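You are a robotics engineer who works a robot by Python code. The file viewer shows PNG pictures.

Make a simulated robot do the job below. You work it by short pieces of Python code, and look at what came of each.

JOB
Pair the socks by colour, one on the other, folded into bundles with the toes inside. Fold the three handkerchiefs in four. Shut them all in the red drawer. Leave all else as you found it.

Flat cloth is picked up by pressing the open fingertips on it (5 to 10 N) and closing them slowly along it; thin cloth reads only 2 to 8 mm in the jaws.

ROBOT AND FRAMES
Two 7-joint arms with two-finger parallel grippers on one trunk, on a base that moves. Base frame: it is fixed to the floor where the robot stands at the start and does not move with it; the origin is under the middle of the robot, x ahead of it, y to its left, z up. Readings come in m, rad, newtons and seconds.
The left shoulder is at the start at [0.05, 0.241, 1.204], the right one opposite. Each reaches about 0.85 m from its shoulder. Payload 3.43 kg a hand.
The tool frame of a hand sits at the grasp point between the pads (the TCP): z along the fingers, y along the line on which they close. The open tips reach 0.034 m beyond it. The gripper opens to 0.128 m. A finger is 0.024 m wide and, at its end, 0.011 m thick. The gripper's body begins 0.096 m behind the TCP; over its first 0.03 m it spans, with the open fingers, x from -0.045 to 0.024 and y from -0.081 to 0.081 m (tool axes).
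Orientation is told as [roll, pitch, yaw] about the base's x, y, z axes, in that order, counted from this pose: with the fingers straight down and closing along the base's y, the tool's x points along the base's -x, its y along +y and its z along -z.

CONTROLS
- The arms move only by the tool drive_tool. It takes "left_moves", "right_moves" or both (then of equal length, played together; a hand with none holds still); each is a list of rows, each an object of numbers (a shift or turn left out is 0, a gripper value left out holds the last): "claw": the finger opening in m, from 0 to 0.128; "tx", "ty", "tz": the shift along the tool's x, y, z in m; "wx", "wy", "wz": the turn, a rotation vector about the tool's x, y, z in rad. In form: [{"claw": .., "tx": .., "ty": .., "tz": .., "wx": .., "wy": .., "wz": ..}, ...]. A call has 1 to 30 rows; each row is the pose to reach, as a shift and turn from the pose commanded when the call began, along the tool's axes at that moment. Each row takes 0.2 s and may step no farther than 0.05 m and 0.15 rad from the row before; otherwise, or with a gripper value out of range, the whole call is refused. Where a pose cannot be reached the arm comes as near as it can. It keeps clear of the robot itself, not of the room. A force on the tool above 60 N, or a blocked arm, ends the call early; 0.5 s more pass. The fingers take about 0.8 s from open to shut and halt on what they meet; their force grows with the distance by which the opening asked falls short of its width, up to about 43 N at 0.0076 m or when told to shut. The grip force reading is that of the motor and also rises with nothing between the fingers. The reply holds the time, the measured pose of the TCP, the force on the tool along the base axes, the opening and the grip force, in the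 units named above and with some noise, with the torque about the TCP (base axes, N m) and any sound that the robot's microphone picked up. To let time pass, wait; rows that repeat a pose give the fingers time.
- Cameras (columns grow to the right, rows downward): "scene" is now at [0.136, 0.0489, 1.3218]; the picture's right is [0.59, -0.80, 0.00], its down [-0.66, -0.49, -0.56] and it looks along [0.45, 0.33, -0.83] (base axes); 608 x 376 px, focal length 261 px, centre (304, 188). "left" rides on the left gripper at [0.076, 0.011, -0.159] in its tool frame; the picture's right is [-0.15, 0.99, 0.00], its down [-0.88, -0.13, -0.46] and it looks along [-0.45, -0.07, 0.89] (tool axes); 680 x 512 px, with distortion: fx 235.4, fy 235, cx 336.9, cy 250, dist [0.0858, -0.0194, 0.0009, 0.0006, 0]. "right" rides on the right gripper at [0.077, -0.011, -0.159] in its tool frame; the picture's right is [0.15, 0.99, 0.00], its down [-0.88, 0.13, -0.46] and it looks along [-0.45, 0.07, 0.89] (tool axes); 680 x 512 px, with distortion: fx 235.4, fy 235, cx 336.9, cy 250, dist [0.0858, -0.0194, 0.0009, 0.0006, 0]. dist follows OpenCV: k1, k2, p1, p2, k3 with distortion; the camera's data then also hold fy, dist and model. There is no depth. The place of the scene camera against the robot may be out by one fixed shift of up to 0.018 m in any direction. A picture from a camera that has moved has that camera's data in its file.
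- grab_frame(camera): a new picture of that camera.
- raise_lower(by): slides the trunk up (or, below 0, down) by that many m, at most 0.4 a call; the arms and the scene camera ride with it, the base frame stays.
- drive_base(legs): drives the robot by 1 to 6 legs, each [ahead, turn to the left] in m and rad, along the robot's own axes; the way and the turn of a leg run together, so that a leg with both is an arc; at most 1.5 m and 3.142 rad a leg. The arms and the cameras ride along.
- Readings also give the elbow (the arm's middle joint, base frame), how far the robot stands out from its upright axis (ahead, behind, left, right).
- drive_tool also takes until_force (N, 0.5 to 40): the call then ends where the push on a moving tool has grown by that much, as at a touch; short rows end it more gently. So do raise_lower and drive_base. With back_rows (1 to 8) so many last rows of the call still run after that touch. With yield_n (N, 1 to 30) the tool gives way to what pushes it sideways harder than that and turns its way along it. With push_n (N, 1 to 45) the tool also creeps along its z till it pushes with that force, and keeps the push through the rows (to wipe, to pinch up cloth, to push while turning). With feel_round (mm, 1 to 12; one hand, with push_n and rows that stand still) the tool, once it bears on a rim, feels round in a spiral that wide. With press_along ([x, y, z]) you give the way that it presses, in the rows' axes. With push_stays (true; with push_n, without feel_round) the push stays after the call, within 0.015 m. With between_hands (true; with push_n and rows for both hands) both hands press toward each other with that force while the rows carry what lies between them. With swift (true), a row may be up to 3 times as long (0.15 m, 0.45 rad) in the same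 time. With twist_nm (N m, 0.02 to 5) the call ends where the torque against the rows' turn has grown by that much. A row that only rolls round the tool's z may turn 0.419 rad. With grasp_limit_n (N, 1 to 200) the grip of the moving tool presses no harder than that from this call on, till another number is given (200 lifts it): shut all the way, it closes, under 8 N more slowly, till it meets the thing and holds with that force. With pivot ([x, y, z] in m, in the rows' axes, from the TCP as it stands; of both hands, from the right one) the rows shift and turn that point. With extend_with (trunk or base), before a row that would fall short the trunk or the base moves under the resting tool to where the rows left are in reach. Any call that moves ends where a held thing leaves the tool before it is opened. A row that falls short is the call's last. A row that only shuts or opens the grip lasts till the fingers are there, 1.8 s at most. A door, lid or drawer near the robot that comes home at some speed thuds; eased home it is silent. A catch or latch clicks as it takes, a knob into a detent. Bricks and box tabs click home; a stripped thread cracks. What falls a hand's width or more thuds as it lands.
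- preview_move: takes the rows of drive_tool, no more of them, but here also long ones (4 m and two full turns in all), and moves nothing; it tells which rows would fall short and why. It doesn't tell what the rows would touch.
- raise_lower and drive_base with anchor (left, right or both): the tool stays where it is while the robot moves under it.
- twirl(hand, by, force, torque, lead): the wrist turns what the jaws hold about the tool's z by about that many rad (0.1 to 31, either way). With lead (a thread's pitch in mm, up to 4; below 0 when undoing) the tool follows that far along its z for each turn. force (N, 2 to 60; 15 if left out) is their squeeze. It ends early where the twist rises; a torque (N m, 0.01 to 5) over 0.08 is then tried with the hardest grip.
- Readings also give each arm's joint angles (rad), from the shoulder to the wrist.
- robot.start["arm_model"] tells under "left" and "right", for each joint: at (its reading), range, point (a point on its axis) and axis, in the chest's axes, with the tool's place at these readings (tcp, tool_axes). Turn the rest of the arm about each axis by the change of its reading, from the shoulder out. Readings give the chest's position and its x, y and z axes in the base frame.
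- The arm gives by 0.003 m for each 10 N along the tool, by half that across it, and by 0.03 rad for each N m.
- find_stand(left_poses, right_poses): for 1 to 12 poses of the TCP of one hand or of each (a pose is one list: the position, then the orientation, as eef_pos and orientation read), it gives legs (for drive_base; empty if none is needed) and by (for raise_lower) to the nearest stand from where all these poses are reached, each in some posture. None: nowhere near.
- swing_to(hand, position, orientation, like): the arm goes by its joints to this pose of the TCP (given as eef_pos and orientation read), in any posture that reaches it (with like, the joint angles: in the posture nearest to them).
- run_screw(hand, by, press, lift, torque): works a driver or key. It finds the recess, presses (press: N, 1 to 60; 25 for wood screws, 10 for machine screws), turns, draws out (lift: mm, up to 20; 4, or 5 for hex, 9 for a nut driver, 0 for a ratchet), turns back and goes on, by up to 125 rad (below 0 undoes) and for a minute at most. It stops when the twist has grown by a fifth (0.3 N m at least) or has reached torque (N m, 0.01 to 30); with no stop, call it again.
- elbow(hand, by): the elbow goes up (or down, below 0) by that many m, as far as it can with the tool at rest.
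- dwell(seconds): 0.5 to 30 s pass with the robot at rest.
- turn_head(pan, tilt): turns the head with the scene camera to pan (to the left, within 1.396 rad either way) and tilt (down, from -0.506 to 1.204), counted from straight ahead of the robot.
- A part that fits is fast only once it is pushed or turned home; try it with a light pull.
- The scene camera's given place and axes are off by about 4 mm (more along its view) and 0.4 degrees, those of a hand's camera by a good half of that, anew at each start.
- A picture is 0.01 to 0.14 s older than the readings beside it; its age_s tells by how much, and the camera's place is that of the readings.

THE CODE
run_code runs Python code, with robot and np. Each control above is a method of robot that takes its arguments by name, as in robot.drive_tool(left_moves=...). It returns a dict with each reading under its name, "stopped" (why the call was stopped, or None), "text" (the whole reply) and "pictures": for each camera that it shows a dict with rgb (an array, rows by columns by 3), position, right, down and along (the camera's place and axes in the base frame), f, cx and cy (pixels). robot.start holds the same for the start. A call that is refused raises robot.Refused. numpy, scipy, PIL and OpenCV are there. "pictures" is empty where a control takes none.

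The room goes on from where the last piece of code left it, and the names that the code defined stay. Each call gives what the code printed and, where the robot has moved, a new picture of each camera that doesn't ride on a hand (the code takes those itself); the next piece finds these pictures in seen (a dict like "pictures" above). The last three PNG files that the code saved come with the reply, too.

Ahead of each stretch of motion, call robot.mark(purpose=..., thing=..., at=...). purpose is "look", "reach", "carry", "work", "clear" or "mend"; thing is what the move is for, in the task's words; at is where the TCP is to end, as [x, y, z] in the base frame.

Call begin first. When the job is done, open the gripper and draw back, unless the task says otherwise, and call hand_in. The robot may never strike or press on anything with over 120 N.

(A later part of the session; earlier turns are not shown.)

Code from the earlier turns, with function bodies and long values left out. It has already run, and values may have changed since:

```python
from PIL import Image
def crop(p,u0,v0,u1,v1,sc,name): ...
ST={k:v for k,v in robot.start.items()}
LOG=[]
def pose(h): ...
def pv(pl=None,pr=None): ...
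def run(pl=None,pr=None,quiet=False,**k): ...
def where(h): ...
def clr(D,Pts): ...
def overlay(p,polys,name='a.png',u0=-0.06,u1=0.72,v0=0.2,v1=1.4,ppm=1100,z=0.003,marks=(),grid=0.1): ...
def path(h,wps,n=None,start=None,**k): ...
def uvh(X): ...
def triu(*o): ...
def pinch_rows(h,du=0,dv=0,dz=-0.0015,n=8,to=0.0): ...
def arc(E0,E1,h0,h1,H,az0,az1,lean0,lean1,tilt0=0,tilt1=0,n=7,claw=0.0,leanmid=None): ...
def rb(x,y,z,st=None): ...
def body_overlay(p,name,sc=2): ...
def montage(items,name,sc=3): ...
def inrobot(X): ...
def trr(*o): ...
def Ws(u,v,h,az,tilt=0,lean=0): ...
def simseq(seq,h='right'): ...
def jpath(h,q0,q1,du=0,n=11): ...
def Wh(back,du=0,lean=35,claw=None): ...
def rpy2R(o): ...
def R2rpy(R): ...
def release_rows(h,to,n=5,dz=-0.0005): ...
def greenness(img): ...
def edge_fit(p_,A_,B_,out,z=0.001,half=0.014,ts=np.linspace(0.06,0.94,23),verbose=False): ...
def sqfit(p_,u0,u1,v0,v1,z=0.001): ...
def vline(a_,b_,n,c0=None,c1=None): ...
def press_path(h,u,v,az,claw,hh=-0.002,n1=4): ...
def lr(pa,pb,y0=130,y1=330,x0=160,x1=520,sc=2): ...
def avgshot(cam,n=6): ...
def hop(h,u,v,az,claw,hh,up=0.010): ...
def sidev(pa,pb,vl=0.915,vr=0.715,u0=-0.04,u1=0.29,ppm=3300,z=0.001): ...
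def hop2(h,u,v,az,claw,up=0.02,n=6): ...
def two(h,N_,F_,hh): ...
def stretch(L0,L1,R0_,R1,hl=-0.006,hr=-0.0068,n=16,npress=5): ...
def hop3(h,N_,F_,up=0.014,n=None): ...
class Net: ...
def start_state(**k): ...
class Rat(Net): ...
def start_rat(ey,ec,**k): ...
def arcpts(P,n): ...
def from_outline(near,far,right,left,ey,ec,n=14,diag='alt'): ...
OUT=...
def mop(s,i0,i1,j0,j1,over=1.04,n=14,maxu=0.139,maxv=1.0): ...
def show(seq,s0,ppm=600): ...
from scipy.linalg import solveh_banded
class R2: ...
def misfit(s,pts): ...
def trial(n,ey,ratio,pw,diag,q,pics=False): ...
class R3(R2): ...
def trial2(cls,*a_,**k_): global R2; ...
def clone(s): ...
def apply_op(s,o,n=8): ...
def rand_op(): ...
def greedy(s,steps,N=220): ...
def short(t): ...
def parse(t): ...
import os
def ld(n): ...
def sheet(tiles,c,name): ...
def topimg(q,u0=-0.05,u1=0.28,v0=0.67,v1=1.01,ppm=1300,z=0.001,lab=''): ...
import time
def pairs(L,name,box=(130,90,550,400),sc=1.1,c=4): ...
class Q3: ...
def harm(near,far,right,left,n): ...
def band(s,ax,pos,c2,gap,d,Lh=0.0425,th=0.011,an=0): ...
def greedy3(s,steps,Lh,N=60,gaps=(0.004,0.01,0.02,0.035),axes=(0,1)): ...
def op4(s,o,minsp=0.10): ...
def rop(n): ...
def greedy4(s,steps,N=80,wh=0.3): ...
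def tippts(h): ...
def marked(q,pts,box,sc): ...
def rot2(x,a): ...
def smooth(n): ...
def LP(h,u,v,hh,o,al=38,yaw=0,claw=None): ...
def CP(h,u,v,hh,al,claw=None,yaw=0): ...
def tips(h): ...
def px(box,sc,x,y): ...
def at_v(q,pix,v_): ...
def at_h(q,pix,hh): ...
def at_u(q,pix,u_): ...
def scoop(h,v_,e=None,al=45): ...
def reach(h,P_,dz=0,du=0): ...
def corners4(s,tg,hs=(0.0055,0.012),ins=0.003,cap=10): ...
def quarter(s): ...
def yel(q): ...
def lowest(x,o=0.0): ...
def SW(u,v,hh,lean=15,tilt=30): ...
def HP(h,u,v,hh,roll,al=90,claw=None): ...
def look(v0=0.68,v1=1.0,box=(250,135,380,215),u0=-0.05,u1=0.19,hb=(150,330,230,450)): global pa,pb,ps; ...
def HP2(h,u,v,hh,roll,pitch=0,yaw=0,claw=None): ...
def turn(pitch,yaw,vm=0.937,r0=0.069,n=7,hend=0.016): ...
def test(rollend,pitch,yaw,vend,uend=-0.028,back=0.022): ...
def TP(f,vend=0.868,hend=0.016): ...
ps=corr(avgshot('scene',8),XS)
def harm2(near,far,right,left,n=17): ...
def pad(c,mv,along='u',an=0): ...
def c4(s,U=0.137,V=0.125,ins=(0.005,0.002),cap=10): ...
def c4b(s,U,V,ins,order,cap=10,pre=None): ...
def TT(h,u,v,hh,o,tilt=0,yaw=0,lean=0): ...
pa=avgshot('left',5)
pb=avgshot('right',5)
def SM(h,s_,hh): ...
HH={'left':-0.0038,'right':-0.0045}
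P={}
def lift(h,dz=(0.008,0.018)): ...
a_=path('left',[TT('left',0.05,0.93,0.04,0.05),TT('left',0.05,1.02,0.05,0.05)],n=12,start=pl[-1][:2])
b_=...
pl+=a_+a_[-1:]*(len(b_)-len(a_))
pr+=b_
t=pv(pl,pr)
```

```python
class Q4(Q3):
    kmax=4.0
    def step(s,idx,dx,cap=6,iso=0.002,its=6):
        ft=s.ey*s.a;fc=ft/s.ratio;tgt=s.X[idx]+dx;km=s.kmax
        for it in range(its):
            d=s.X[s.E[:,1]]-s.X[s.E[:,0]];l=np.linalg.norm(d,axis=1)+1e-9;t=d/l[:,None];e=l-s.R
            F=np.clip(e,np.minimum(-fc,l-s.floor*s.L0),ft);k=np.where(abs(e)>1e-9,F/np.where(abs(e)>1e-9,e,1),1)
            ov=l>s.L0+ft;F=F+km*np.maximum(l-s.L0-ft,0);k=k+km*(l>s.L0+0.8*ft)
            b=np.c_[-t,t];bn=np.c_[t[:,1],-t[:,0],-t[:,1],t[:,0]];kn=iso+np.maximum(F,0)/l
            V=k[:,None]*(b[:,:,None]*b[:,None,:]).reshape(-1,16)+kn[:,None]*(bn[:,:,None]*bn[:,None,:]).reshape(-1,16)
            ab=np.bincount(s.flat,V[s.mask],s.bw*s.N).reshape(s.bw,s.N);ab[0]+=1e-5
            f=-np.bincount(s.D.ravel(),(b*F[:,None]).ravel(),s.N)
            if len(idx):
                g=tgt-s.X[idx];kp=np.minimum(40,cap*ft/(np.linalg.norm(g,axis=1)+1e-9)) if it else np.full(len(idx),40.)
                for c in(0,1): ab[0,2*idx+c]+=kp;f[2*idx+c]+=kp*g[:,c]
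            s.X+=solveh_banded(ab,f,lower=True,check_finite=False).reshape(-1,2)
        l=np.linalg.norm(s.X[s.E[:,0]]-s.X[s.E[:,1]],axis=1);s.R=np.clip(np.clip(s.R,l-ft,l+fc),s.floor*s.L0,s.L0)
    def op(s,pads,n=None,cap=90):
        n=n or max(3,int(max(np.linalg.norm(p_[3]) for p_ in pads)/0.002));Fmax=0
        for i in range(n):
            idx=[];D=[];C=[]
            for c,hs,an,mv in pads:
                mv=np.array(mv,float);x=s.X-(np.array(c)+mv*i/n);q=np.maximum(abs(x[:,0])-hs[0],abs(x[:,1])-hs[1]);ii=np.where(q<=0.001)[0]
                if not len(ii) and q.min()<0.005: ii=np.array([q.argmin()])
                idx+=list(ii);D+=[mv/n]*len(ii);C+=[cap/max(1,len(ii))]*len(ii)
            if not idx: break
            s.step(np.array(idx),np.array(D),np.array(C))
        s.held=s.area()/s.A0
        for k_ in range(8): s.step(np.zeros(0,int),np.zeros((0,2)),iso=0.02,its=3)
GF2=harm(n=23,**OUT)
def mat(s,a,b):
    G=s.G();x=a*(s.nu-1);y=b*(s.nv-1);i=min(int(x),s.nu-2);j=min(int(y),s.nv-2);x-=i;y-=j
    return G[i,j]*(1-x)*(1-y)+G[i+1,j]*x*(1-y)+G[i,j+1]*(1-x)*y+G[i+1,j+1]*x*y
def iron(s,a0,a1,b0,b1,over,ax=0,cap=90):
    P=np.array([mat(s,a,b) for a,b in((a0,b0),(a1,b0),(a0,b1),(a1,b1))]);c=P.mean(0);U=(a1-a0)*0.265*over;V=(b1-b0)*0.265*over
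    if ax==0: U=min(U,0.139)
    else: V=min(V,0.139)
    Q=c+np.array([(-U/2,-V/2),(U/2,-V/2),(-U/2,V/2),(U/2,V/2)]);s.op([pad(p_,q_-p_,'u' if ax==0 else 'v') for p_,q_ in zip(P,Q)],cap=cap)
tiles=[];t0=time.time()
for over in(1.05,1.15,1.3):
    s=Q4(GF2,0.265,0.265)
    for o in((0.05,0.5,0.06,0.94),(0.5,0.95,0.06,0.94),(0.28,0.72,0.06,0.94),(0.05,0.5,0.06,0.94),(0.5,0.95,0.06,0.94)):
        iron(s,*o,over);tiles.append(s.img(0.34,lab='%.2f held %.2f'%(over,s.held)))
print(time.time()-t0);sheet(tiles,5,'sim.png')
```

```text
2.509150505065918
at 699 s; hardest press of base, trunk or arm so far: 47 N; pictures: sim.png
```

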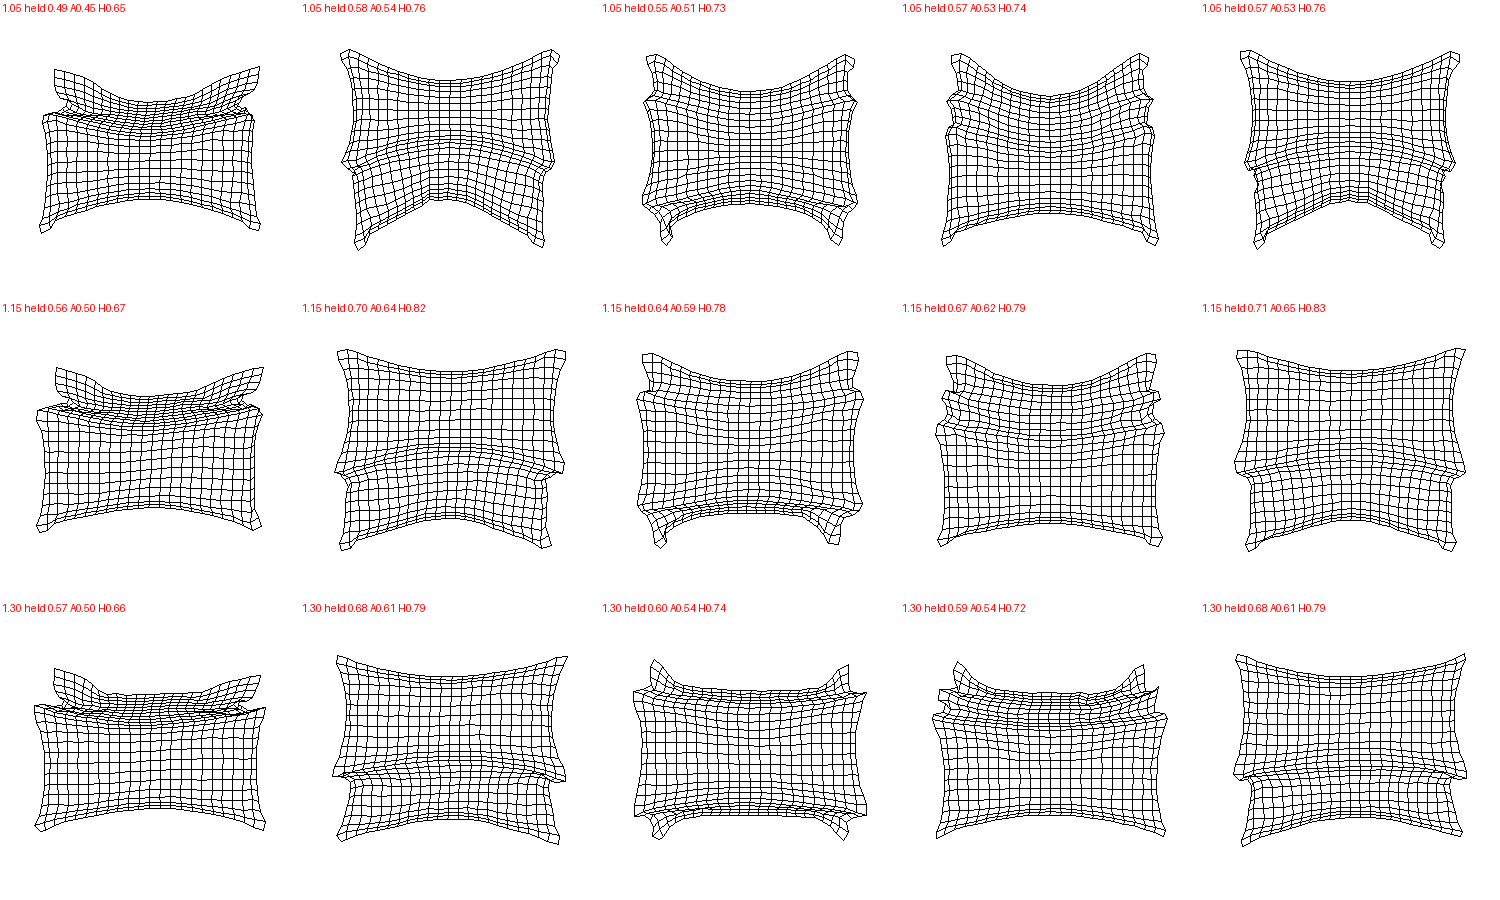

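```python
import time, inspect
print(where('left')); print(where('right'))
```

```text
[0.0492 1.0202 0.0462]
[0.0518 0.8384 0.0248]
at 699 s; hardest press of base, trunk or arm so far: 47 N; pictures: none, as the robot has not moved
```

```python
look()
from PIL import Image
Image.fromarray(ps['rgb']).resize((1216,752),Image.LANCZOS).save('s.png')
```

```text
at 699 s; hardest press of base, trunk or arm so far: 47 N; pictures: c.png, a.png, s.png
```

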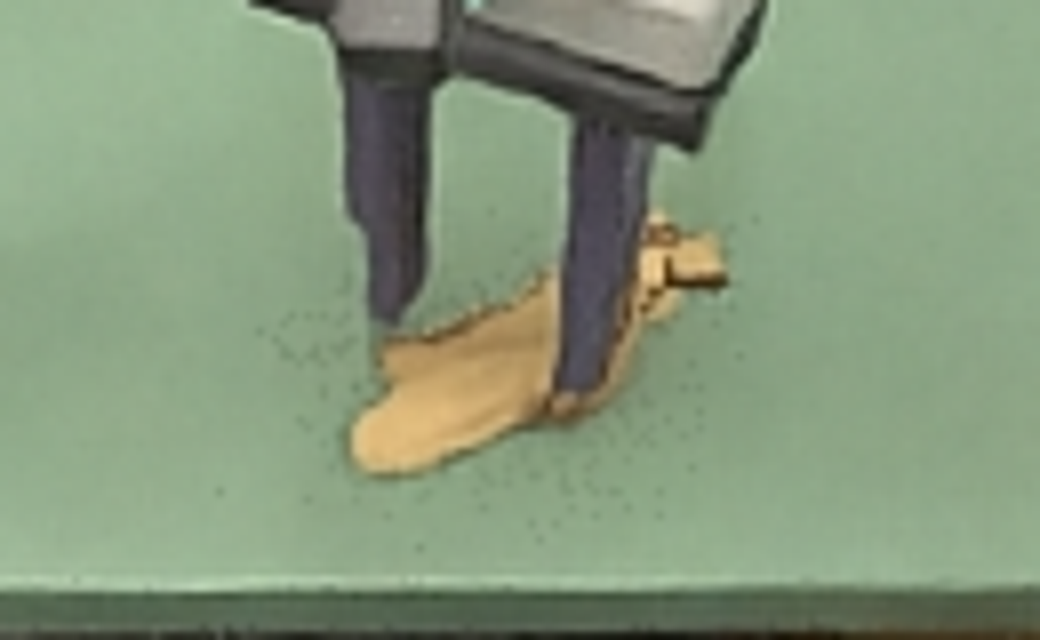

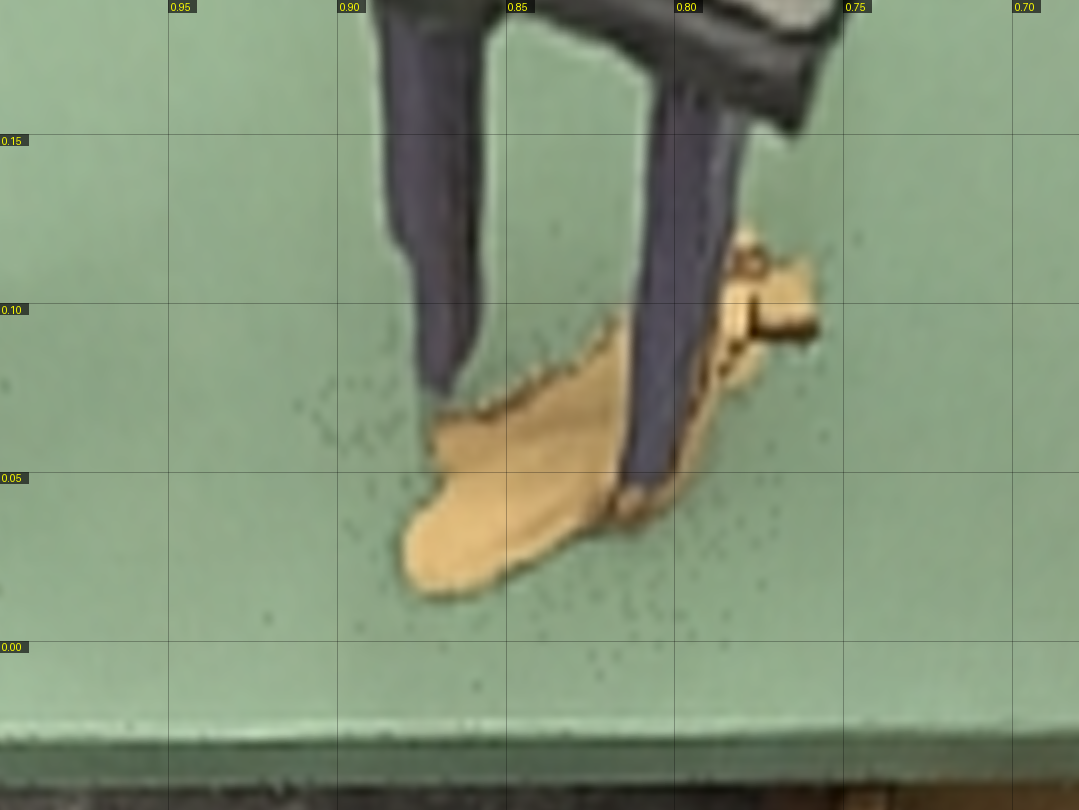

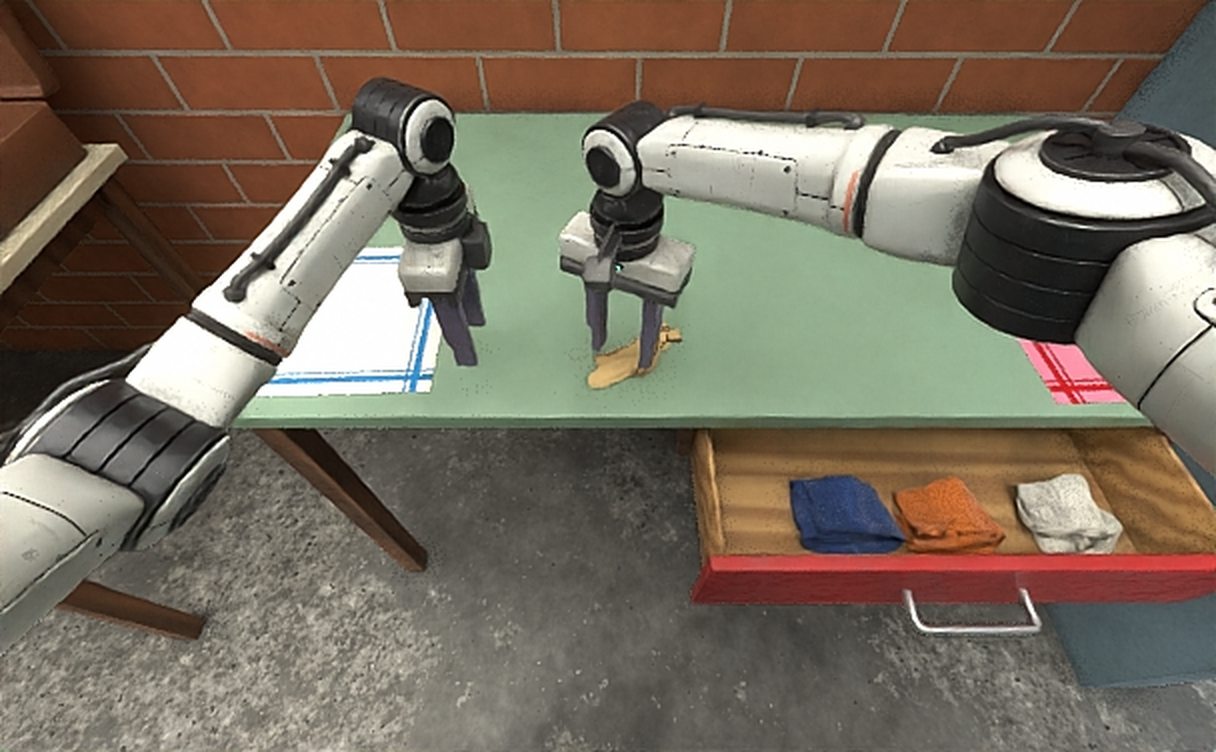

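```python
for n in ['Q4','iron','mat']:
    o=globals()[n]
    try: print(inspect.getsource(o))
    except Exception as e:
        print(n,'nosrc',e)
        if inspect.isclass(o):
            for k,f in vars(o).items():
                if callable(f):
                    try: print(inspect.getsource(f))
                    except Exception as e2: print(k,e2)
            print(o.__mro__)
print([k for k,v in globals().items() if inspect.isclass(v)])
Image.fromarray(pb['rgb']).resize((1360,1024),Image.LANCZOS).save('r.png')
Image.fromarray(pa['rgb']).resize((1360,1024),Image.LANCZOS).save('l.png')
```

```text
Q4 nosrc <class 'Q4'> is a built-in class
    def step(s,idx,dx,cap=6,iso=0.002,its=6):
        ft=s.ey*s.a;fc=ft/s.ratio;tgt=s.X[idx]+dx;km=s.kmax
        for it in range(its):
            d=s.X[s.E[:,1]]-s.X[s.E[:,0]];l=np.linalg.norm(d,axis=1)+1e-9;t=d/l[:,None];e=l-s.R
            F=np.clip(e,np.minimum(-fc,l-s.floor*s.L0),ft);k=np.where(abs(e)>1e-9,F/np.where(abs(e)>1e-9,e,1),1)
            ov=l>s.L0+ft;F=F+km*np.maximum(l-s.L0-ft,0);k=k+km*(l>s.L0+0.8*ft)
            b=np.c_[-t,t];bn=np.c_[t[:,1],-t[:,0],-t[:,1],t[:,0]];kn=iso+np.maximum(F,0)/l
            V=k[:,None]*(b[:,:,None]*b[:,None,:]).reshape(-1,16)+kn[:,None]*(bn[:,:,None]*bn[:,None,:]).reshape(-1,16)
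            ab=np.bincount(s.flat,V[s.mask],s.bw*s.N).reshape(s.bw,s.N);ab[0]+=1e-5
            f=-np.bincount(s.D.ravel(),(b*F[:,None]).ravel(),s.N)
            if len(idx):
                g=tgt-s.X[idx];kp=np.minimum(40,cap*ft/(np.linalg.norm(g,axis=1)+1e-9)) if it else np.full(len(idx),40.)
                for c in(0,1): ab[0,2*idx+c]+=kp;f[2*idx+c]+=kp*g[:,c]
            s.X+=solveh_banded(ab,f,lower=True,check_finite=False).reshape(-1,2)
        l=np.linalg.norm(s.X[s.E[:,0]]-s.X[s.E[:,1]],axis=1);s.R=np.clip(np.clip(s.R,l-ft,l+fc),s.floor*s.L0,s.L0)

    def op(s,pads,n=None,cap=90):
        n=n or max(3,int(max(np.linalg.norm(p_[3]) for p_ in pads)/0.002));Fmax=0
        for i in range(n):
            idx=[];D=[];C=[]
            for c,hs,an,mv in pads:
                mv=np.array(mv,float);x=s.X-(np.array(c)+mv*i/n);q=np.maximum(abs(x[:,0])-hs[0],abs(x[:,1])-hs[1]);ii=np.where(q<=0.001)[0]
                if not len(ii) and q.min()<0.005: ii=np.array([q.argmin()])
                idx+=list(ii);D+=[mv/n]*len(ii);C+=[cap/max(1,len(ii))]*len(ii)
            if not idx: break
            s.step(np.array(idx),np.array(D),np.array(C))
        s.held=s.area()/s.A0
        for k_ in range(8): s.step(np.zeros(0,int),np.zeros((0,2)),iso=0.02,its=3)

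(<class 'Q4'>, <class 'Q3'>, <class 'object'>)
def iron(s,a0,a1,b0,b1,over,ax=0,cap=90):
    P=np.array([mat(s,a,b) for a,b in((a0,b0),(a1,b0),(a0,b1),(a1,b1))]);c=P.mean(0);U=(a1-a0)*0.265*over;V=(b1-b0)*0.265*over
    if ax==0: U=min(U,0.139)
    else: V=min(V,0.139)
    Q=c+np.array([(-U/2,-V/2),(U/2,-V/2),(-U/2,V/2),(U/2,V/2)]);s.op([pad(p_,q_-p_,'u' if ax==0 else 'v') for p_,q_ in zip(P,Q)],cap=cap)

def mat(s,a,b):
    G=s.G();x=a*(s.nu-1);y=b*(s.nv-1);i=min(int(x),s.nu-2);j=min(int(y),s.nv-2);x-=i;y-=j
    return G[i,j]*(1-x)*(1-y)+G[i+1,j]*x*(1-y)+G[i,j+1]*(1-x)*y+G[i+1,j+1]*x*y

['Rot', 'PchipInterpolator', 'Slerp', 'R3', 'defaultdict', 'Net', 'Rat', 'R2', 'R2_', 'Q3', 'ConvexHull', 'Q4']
at 699 s; hardest press of base, trunk or arm so far: 47 N; pictures: r.png, l.png
```

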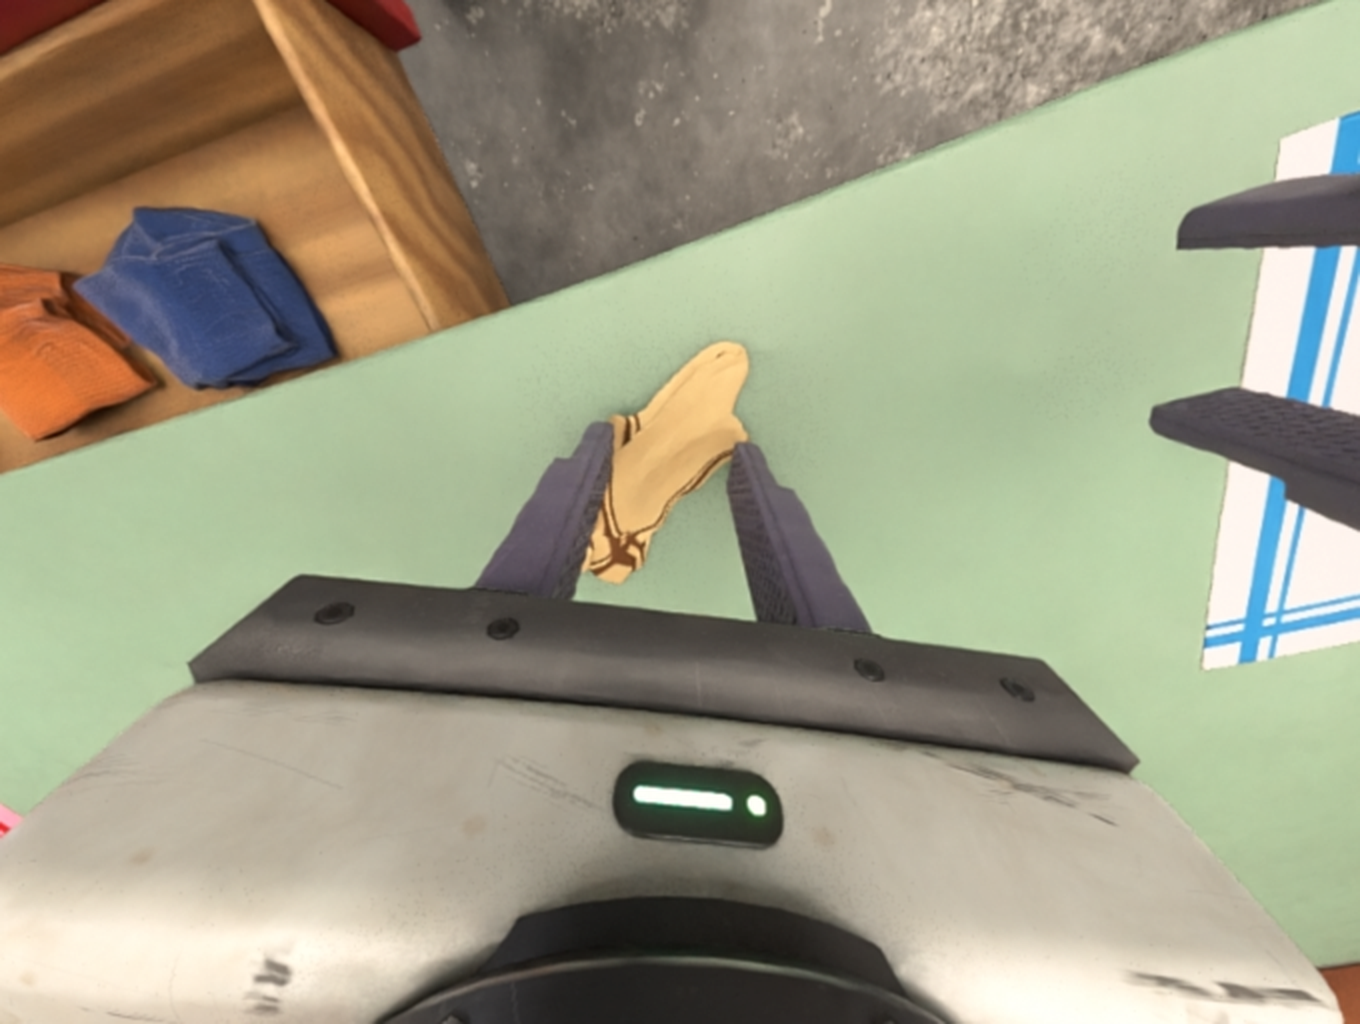

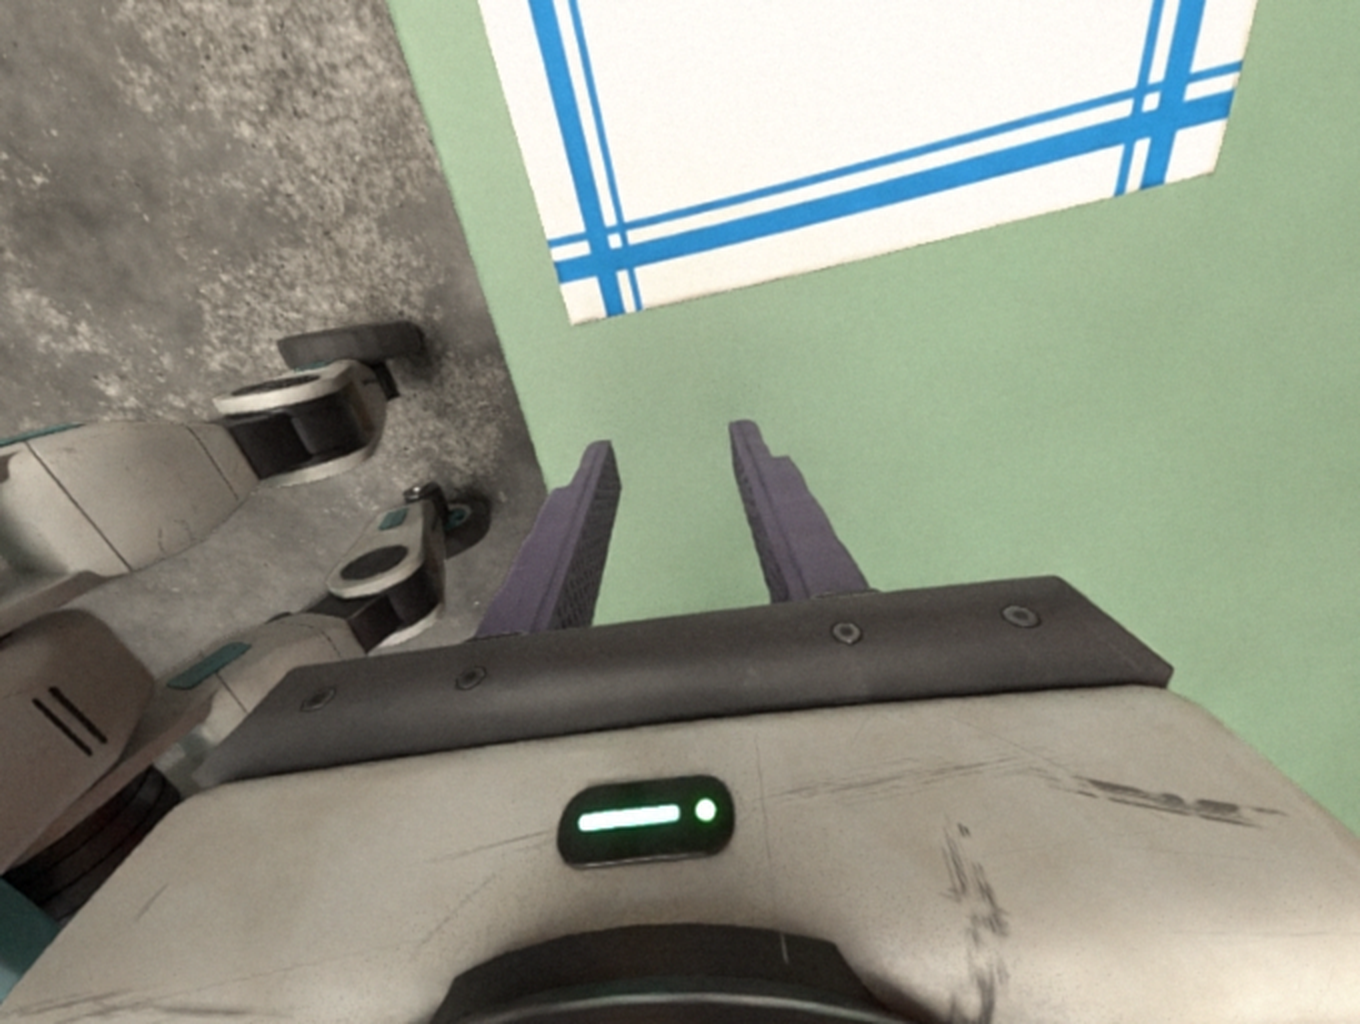

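```python
import os,glob
fs=sorted(glob.glob('*.png')+glob.glob('*.np*')+glob.glob('*.pkl'),key=os.path.getmtime)
print(os.getcwd());print([(f,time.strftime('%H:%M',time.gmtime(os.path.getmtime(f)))) for f in fs])
pics=[k for k,v in globals().items() if isinstance(v,dict) and 'rgb' in v]
print(pics)
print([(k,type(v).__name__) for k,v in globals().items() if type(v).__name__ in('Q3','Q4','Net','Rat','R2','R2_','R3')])
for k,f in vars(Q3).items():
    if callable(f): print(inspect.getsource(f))
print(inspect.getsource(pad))
print(len(LOG))
```

```text
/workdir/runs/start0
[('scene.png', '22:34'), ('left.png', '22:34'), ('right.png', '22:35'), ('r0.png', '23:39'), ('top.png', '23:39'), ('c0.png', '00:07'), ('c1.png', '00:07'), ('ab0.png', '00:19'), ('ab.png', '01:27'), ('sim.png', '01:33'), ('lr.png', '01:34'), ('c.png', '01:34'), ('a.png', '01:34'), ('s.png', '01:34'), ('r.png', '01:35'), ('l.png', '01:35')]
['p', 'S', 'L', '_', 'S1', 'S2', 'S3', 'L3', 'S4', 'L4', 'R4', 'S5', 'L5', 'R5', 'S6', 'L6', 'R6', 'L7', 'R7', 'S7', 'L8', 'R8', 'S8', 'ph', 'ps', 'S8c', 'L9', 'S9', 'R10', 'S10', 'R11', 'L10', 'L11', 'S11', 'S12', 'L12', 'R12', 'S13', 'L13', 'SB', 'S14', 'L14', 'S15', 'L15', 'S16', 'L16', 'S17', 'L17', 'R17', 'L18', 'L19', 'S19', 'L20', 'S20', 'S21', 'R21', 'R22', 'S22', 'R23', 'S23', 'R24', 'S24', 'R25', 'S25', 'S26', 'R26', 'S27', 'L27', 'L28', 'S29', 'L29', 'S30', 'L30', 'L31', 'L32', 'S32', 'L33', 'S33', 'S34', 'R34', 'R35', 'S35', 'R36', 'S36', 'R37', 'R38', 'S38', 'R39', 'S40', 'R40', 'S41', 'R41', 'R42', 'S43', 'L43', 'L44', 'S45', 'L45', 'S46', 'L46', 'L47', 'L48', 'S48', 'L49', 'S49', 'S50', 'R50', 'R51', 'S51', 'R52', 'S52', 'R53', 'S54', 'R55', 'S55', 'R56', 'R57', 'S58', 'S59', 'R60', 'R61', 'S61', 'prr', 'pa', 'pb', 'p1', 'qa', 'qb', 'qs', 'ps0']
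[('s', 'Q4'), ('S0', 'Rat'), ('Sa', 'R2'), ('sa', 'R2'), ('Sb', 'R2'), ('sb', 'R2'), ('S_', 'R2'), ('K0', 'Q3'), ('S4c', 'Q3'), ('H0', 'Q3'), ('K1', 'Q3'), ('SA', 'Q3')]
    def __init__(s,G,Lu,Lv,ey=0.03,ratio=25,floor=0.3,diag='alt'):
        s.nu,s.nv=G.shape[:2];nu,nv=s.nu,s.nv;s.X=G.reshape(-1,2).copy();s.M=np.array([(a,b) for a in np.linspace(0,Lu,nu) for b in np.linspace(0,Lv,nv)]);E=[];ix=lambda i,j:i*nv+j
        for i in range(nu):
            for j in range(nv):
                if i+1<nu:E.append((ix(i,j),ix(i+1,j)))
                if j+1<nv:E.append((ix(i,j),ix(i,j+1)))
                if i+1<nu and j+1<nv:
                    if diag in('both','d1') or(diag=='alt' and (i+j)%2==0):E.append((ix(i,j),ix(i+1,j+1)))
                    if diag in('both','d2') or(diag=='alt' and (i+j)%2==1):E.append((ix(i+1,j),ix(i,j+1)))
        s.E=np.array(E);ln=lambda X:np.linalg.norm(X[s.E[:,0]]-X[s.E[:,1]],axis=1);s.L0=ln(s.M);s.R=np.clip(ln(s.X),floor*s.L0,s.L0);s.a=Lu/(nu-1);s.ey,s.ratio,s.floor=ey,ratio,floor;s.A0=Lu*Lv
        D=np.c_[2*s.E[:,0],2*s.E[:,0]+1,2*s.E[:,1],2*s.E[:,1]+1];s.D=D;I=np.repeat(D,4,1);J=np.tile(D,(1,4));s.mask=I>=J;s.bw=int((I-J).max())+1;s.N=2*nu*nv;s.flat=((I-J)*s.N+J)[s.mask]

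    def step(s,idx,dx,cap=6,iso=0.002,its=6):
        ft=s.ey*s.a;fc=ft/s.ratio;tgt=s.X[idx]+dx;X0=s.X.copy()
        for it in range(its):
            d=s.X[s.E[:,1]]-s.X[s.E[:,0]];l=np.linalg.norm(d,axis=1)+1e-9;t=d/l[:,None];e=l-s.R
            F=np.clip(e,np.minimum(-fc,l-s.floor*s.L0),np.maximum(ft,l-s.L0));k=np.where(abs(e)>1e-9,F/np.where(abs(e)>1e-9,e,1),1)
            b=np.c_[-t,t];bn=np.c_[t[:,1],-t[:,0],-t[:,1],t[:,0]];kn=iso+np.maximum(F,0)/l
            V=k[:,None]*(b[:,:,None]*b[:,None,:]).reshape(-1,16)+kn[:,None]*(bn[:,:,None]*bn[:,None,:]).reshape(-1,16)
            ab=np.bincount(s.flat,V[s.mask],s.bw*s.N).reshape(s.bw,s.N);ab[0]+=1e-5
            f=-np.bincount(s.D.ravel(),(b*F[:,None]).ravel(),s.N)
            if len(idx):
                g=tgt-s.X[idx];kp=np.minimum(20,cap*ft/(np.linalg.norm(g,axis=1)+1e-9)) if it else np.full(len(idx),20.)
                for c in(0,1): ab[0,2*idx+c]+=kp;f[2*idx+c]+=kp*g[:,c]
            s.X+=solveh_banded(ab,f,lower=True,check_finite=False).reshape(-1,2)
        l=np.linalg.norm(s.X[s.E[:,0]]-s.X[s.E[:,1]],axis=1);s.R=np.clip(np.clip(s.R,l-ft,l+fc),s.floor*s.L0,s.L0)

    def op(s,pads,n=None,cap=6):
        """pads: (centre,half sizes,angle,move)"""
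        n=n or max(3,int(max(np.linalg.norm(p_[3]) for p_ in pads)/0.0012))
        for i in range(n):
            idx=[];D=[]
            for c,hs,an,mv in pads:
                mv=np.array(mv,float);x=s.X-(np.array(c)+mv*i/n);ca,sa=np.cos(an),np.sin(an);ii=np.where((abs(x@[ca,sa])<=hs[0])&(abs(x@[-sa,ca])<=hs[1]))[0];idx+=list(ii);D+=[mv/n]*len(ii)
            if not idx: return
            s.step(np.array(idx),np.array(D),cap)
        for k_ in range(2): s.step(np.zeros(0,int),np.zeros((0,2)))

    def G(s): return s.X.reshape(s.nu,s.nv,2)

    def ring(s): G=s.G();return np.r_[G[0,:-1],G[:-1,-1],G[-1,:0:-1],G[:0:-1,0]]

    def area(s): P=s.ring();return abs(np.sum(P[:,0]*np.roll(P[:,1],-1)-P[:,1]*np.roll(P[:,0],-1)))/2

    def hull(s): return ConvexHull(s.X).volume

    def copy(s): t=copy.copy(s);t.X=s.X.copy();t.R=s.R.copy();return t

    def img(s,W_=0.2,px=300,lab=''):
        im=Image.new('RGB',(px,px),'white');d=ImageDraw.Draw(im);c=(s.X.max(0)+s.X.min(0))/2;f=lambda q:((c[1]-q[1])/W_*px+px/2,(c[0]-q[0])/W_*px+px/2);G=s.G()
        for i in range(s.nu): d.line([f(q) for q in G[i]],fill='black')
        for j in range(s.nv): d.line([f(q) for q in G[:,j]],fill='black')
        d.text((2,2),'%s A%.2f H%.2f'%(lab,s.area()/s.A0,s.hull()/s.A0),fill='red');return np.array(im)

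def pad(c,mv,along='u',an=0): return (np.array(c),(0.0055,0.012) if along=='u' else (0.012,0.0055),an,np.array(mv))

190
at 699 s; hardest press of base, trunk or arm so far: 47 N; pictures: none, as the robot has not moved
```

View /workdir/runs/start0/sim.png

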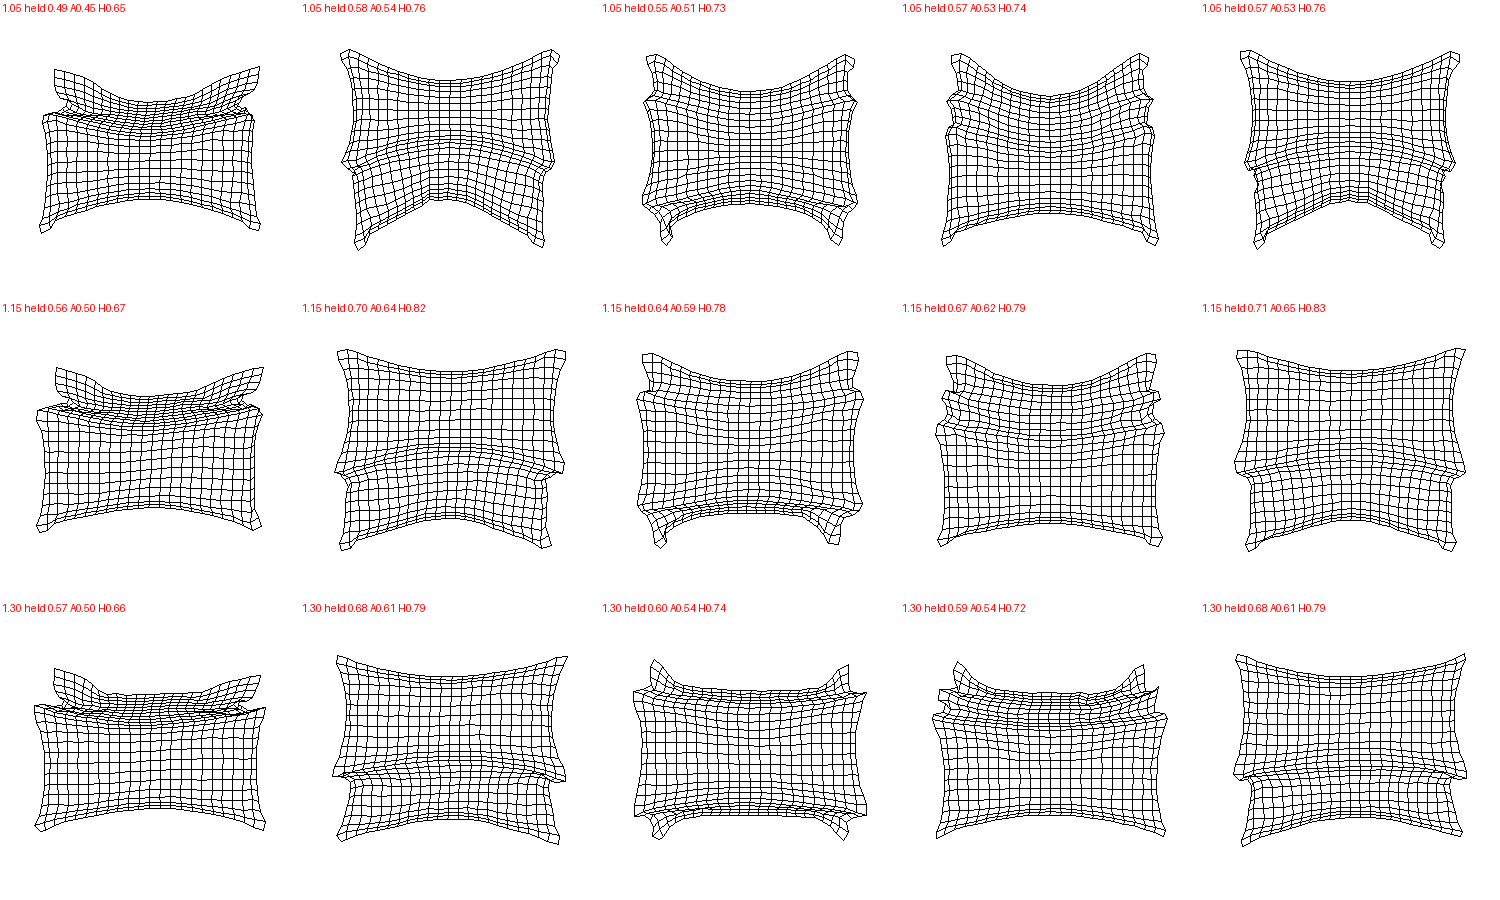

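View /workdir/runs/start0/ab0.png

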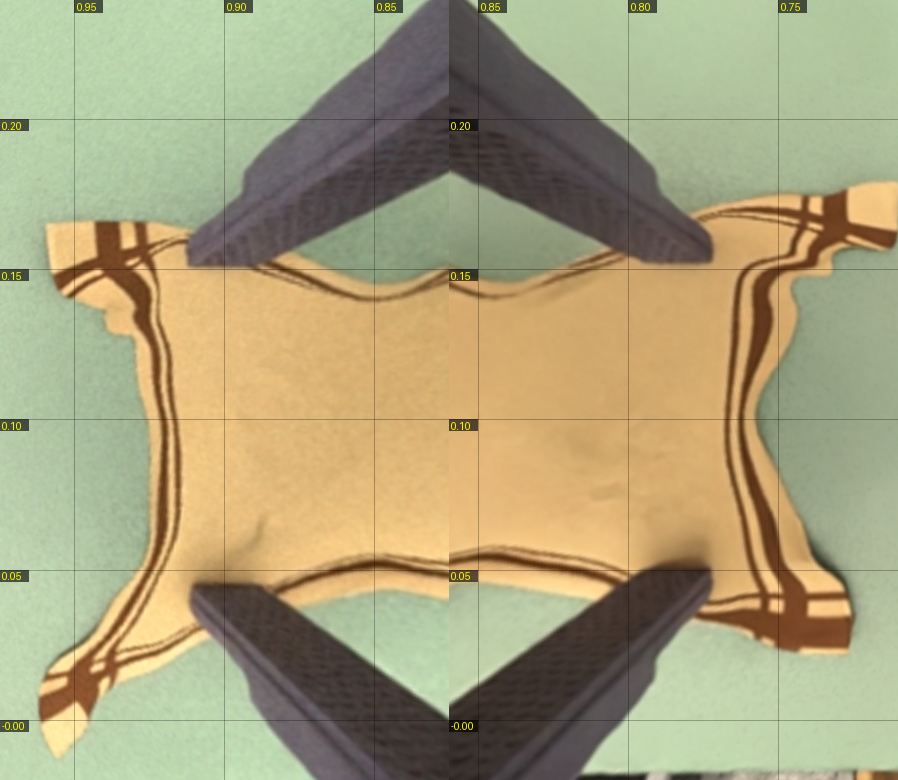

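View /workdir/runs/start0/c0.png

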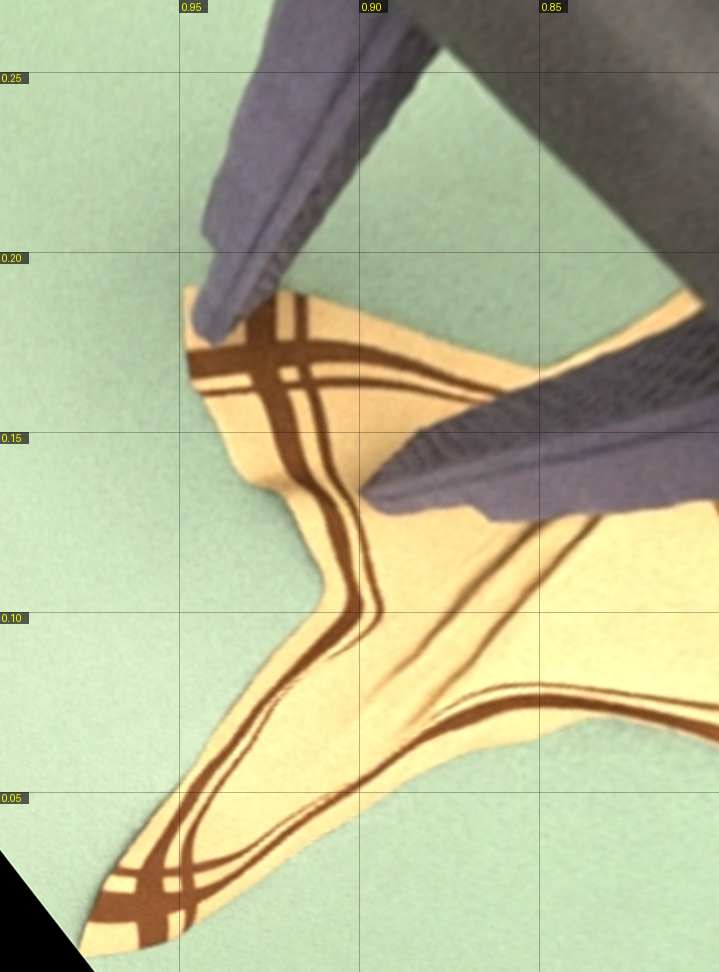

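View /workdir/runs/start0/c1.png

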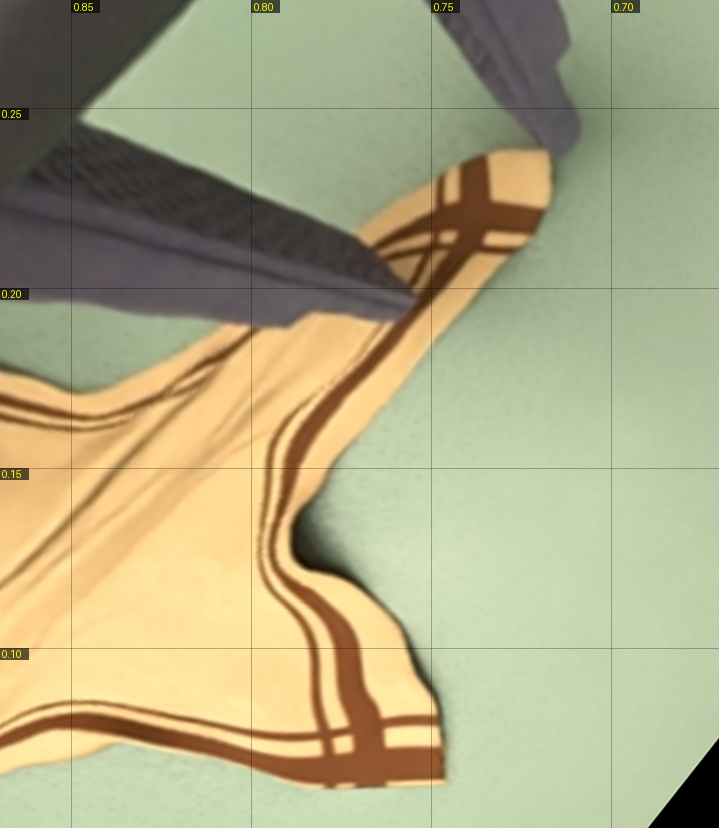

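```python
pb=avgshot('right',8);pa=avgshot('left',6)
crop(pb,280,160,390,300,8,'r.png')
overlay(pb,[],'a.png',0.0,0.14,0.74,0.90,6500,0.002,grid=0.02)
print(pb['position'],uvh(pb['position']),uvh(pa['position']))
print({k:(np.round(v,3) if not isinstance(v,(str,dict,type(None))) else v) for k,v in ST.items() if k!='text'})
```

```text
[-0.089,  0.996, -0.   ],
       [ 0.   ,  0.   ,  1.   ]]), 'head pan, tilt': array([0.   , 0.949]), 'pictures': {'scene': {'position': array([0.136 , 0.0489, 1.3218]), 'right': array([ 0.5948, -0.8039,  0.    ]), 'down': array([-0.6644, -0.4916, -0.563 ]), 'along': array([ 0.4526,  0.3349, -0.8265]), 'f': 261.4, 'cx': 304.0, 'cy': 188.0, 'age_s': 0.122, 'rgb': array([[[213, 170,  43],
        [211, 144,  34],
        [188, 105,   6],
        ...,
        [136, 128, 117],
        [138, 125, 118],
        [127, 106, 106]],

       [[212, 161,  30],
        [255, 203,  77],
        [255, 197,  74],
        ...,
        [148, 145, 131],
        [153, 147, 135],
        [155, 145, 137]],

       [[255, 212,  71],
        [255, 224,  83],
        [255, 238,  95],
        ...,
        [140, 138, 122],
        [135, 133, 118],
        [150, 147, 133]],

       ...,

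       [[255, 254, 252],
        [253, 253, 253],
        [255, 255, 255],
        ...,
        [111, 114, 113],
        [102, 107, 105],
        [116, 125, 123]],

       [[254, 255, 245],
        [255, 255, 250],
        [253, 255, 252],
        ...,
        [109, 107, 112],
        [ 94,  97,  99],
        [111, 121, 118]],

       [[234, 249, 217],
        [237, 247, 225],
        [253, 255, 247],
        ...,
        [ 73,  69,  74],
        [ 85,  86,  86],
        [132, 143, 134]]], shape=(376, 608, 3), dtype=uint8)}, 'right': {'position': array([0.2274, 0.0119, 1.0262]), 'right': array([-0.1422,  0.9898, -0.001 ]), 'down': array([0.8813, 0.127 , 0.4552]), 'along': array([ 0.4507,  0.0639, -0.8904]), 'f': 235.4, 'cx': 336.9, 'cy': 250.0, 'fy': 235.0, 'dist': array([ 0.0858, -0.0194,  0.0009,  0.0006,  0.    ]), 'model': 'radial', 'age_s': 0.102, 'rgb': array([[[130, 125, 119],
        [127, 123, 116],
        [128, 124, 117],
        ...,
        [200, 187, 169],
        [190, 177, 161],
        [174, 162, 147]],

       [[127, 122, 116],
        [123, 119, 112],
        [127, 123, 116],
        ...,
        [195, 182, 165],
        [182, 169, 153],
        [168, 155, 141]],

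       [[128, 123, 117],
        [120, 116, 109],
        [121, 116, 109],
        ...,
        [194, 180, 163],
        [186, 171, 156],
        [167, 154, 139]],

       ...,

       [[160, 148, 132],
        [160, 149, 133],
        [159, 148, 132],
        ...,
        [253, 153,  93],
        [255, 156,  96],
        [255, 156,  95]],

       [[157, 145, 130],
        [158, 146, 130],
        [158, 146, 130],
        ...,
        [252, 151,  92],
        [255, 155,  96],
        [255, 157,  97]],

       [[153, 141, 125],
        [155, 143, 127],
        [157, 144, 128],
        ...,
        [251, 149,  91],
        [251, 149,  91],
        [252, 151,  91]]], shape=(512, 680, 3), dtype=uint8)}, 'left': {'position': array([0.2131, 0.4041, 0.9781]), 'right': array([ 0.1446,  0.9895, -0.0023]), 'down': array([ 0.8822, -0.1279,  0.4533]), 'along': array([ 0.4481, -0.0676, -0.8914]), 'f': 235.4, 'cx': 336.9, 'cy': 250.0, 'fy': 235.0, 'dist': array([ 0.0858, -0.0194,  0.0009,  0.0006,  0.    ]), 'model': 'radial', 'age_s': 0.111, 'rgb': array([[[164, 156, 149],
        [163, 160, 151],
        [160, 159, 150],
        ...,
        [190, 181, 167],
        [189, 176, 163],
        [187, 173, 163]],

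       [[163, 158, 147],
        [165, 160, 150],
        [163, 160, 149],
        ...,
        [185, 177, 159],
        [177, 168, 153],
        [176, 169, 156]],

       [[165, 158, 148],
        [166, 161, 150],
        [162, 159, 148],
        ...,
        [189, 181, 164],
        [177, 170, 153],
        [183, 176, 160]],

       ...,

       [[195, 187, 174],
        [200, 192, 179],
        [202, 195, 179],
        ...,
        [250, 245, 225],
        [254, 246, 228],
        [252, 246, 227]],

       [[211, 204, 188],
        [216, 210, 193],
        [214, 209, 191],
        ...,
        [252, 243, 225],
        [252, 245, 227],
        [249, 243, 224]],

       [[213, 208, 191],
        [220, 216, 196],
        [218, 214, 197],
        ...,
        [252, 245, 225],
        [254, 247, 229],
        [254, 247, 228]]], shape=(512, 680, 3), dtype=uint8)}}, 'arm_model': {'left': {'at': [-0.39776, 1.18927, 0.04992, 2.16892, 1.07303, -1.48074, 0.53547], 'range': [[-1.15192, 2.96706], [-0.40143, 2.56563], [-2.56563, 2.56563], [0.03491, 2.51327], [-2.86234, 2.86234], [-2.00713, 2.00713], [-3.00197, 3.00197]], 'point': [[0.05, 0.1768, 0.0], [0.05, 0.2412, 0.0], [0.0366, 0.3275, -0.0319], [0.0241, 0.5292, -0.1133], [0.1145, 0.4961, -0.1316], [0.2893, 0.3926, -0.1502], [0.2892, 0.3925, -0.2052]], 'axis': [[0.0, -1.0, 0.0], [0.9219, 0.0, -0.3874], [0.1442, -0.9281, 0.3432], [-0.313, -0.3718, -0.8739], [-0.857, 0.5072, 0.0911], [-0.5092, -0.8607, 0.0023], [0.0022, 0.0013, 1.0]], 'slides': [False, False, False, False, False, False, False], 'tcp': [0.2888, 0.3923, -0.3862], 'tool_axes': [[-1.0, -0.0013, 0.0022], [-0.0013, 1.0, -0.0013], [-0.0022, -0.0013, -1.0]]}, 'right': {'at': [0.95068, 0.14818, -1.3556, 1.93173, -2.12756, 1.86244, -1.50517], 'range': [[-1.15192, 2.96706],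 [-0.40143, 2.56563], [-2.56563, 2.56563], [0.03491, 2.51327], [-2.86234, 2.86234], [-2.00713, 2.00713], [-3.00197, 3.00197]], 'point': [[0.05, -0.1767, 0.0], [0.05, -0.2411, 0.0], [0.1249, -0.2549, -0.0534], [0.3044, -0.2676, -0.1764], [0.3155, -0.1717, -0.1589], [0.3036, 0.0233, -0.1004], [0.3036, 0.0233, -0.1554]], 'axis': [[0.0, -1.0, 0.0], [-0.5811, 0.0, -0.8138], [0.8049, -0.1476, -0.5747], [0.5421, -0.2111, 0.8134], [-0.0584, 0.9561, 0.2871], [-0.9981, -0.0609, -0.0003], [0.0003, -0.0004, -1.0]], 'slides': [False, False, False, False, False, False, False], 'tcp': [0.3037, 0.0232, -0.3364], 'tool_axes': [[-1.0, 0.0047, -0.0003], [0.0047, 1.0, -0.0004], [0.0003, -0.0004, -1.0]]}}, "left joints allow a turn about the tool's z of": array([ 2.094, -4.014]), "right joints allow a turn about the tool's z of": array([ 1.571, -4.189]), 'the right forearm leant on something, up to 21 N': '', 'stops so far': np.int64(1), 'stopped in row 4 (right hand)': "the force on the tool changed by as much as was asked; the commanded pose now lies on the row's line, as far along as the tool got", 'the right forearm leant on something, up to 4 N': '', 'stopped in row 7 (right hand)': "the force on the tool changed by as much as was asked; the commanded pose now lies on the row's line, as far along as the tool got", 'stopped in row 5 (right hand)': "the force on the tool changed by as much as was asked; the commanded pose now lies on the row's line, as far along as the tool got", 'stopped in row 4 (left hand)': "the force on the tool changed by as much as was asked; the commanded pose now lies on the row's line, as far along as the tool got", 'left_mean force': array([ 4.19, -1.43,  7.89]), 'right_mean force': array([-1.59,  5.06,  9.21]), 'stopped in row 5 (left hand)': "the force on the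 tool changed by as much as was asked; the commanded pose now lies on the row's line, as far along as the tool got", 'stopped in row 6 (right hand)': "the force on the tool changed by as much as was asked; the commanded pose now lies on the row's line, as far along as the tool got", 'the trunk leant on something, up to 48 N': '', 'hardest press of base, trunk or arm so far': '47 N', 'the trunk leant on something, up to 47 N': '', 'stopped in row 16 (right hand)': "the force on the tool changed by as much as was asked; the commanded pose now lies on the row's line, as far along as the tool got", 'stopped in row 8 (right hand)': "the force on the tool changed by as much as was asked; the commanded pose now lies on the row's line, as far along as the tool got", 'stopped in row 10 (right hand)': "the force on the tool changed by as much as was asked; the commanded pose now lies on the row's line, as far along as the tool got", 'stopped in row 13 (right hand)': "the force on the tool changed by as much as was asked; the commanded pose now lies on the row's line, as far along as the tool got"}
at 699 s; hardest press of base, trunk or arm so far: 47 N; pictures: r.png, a.png
```

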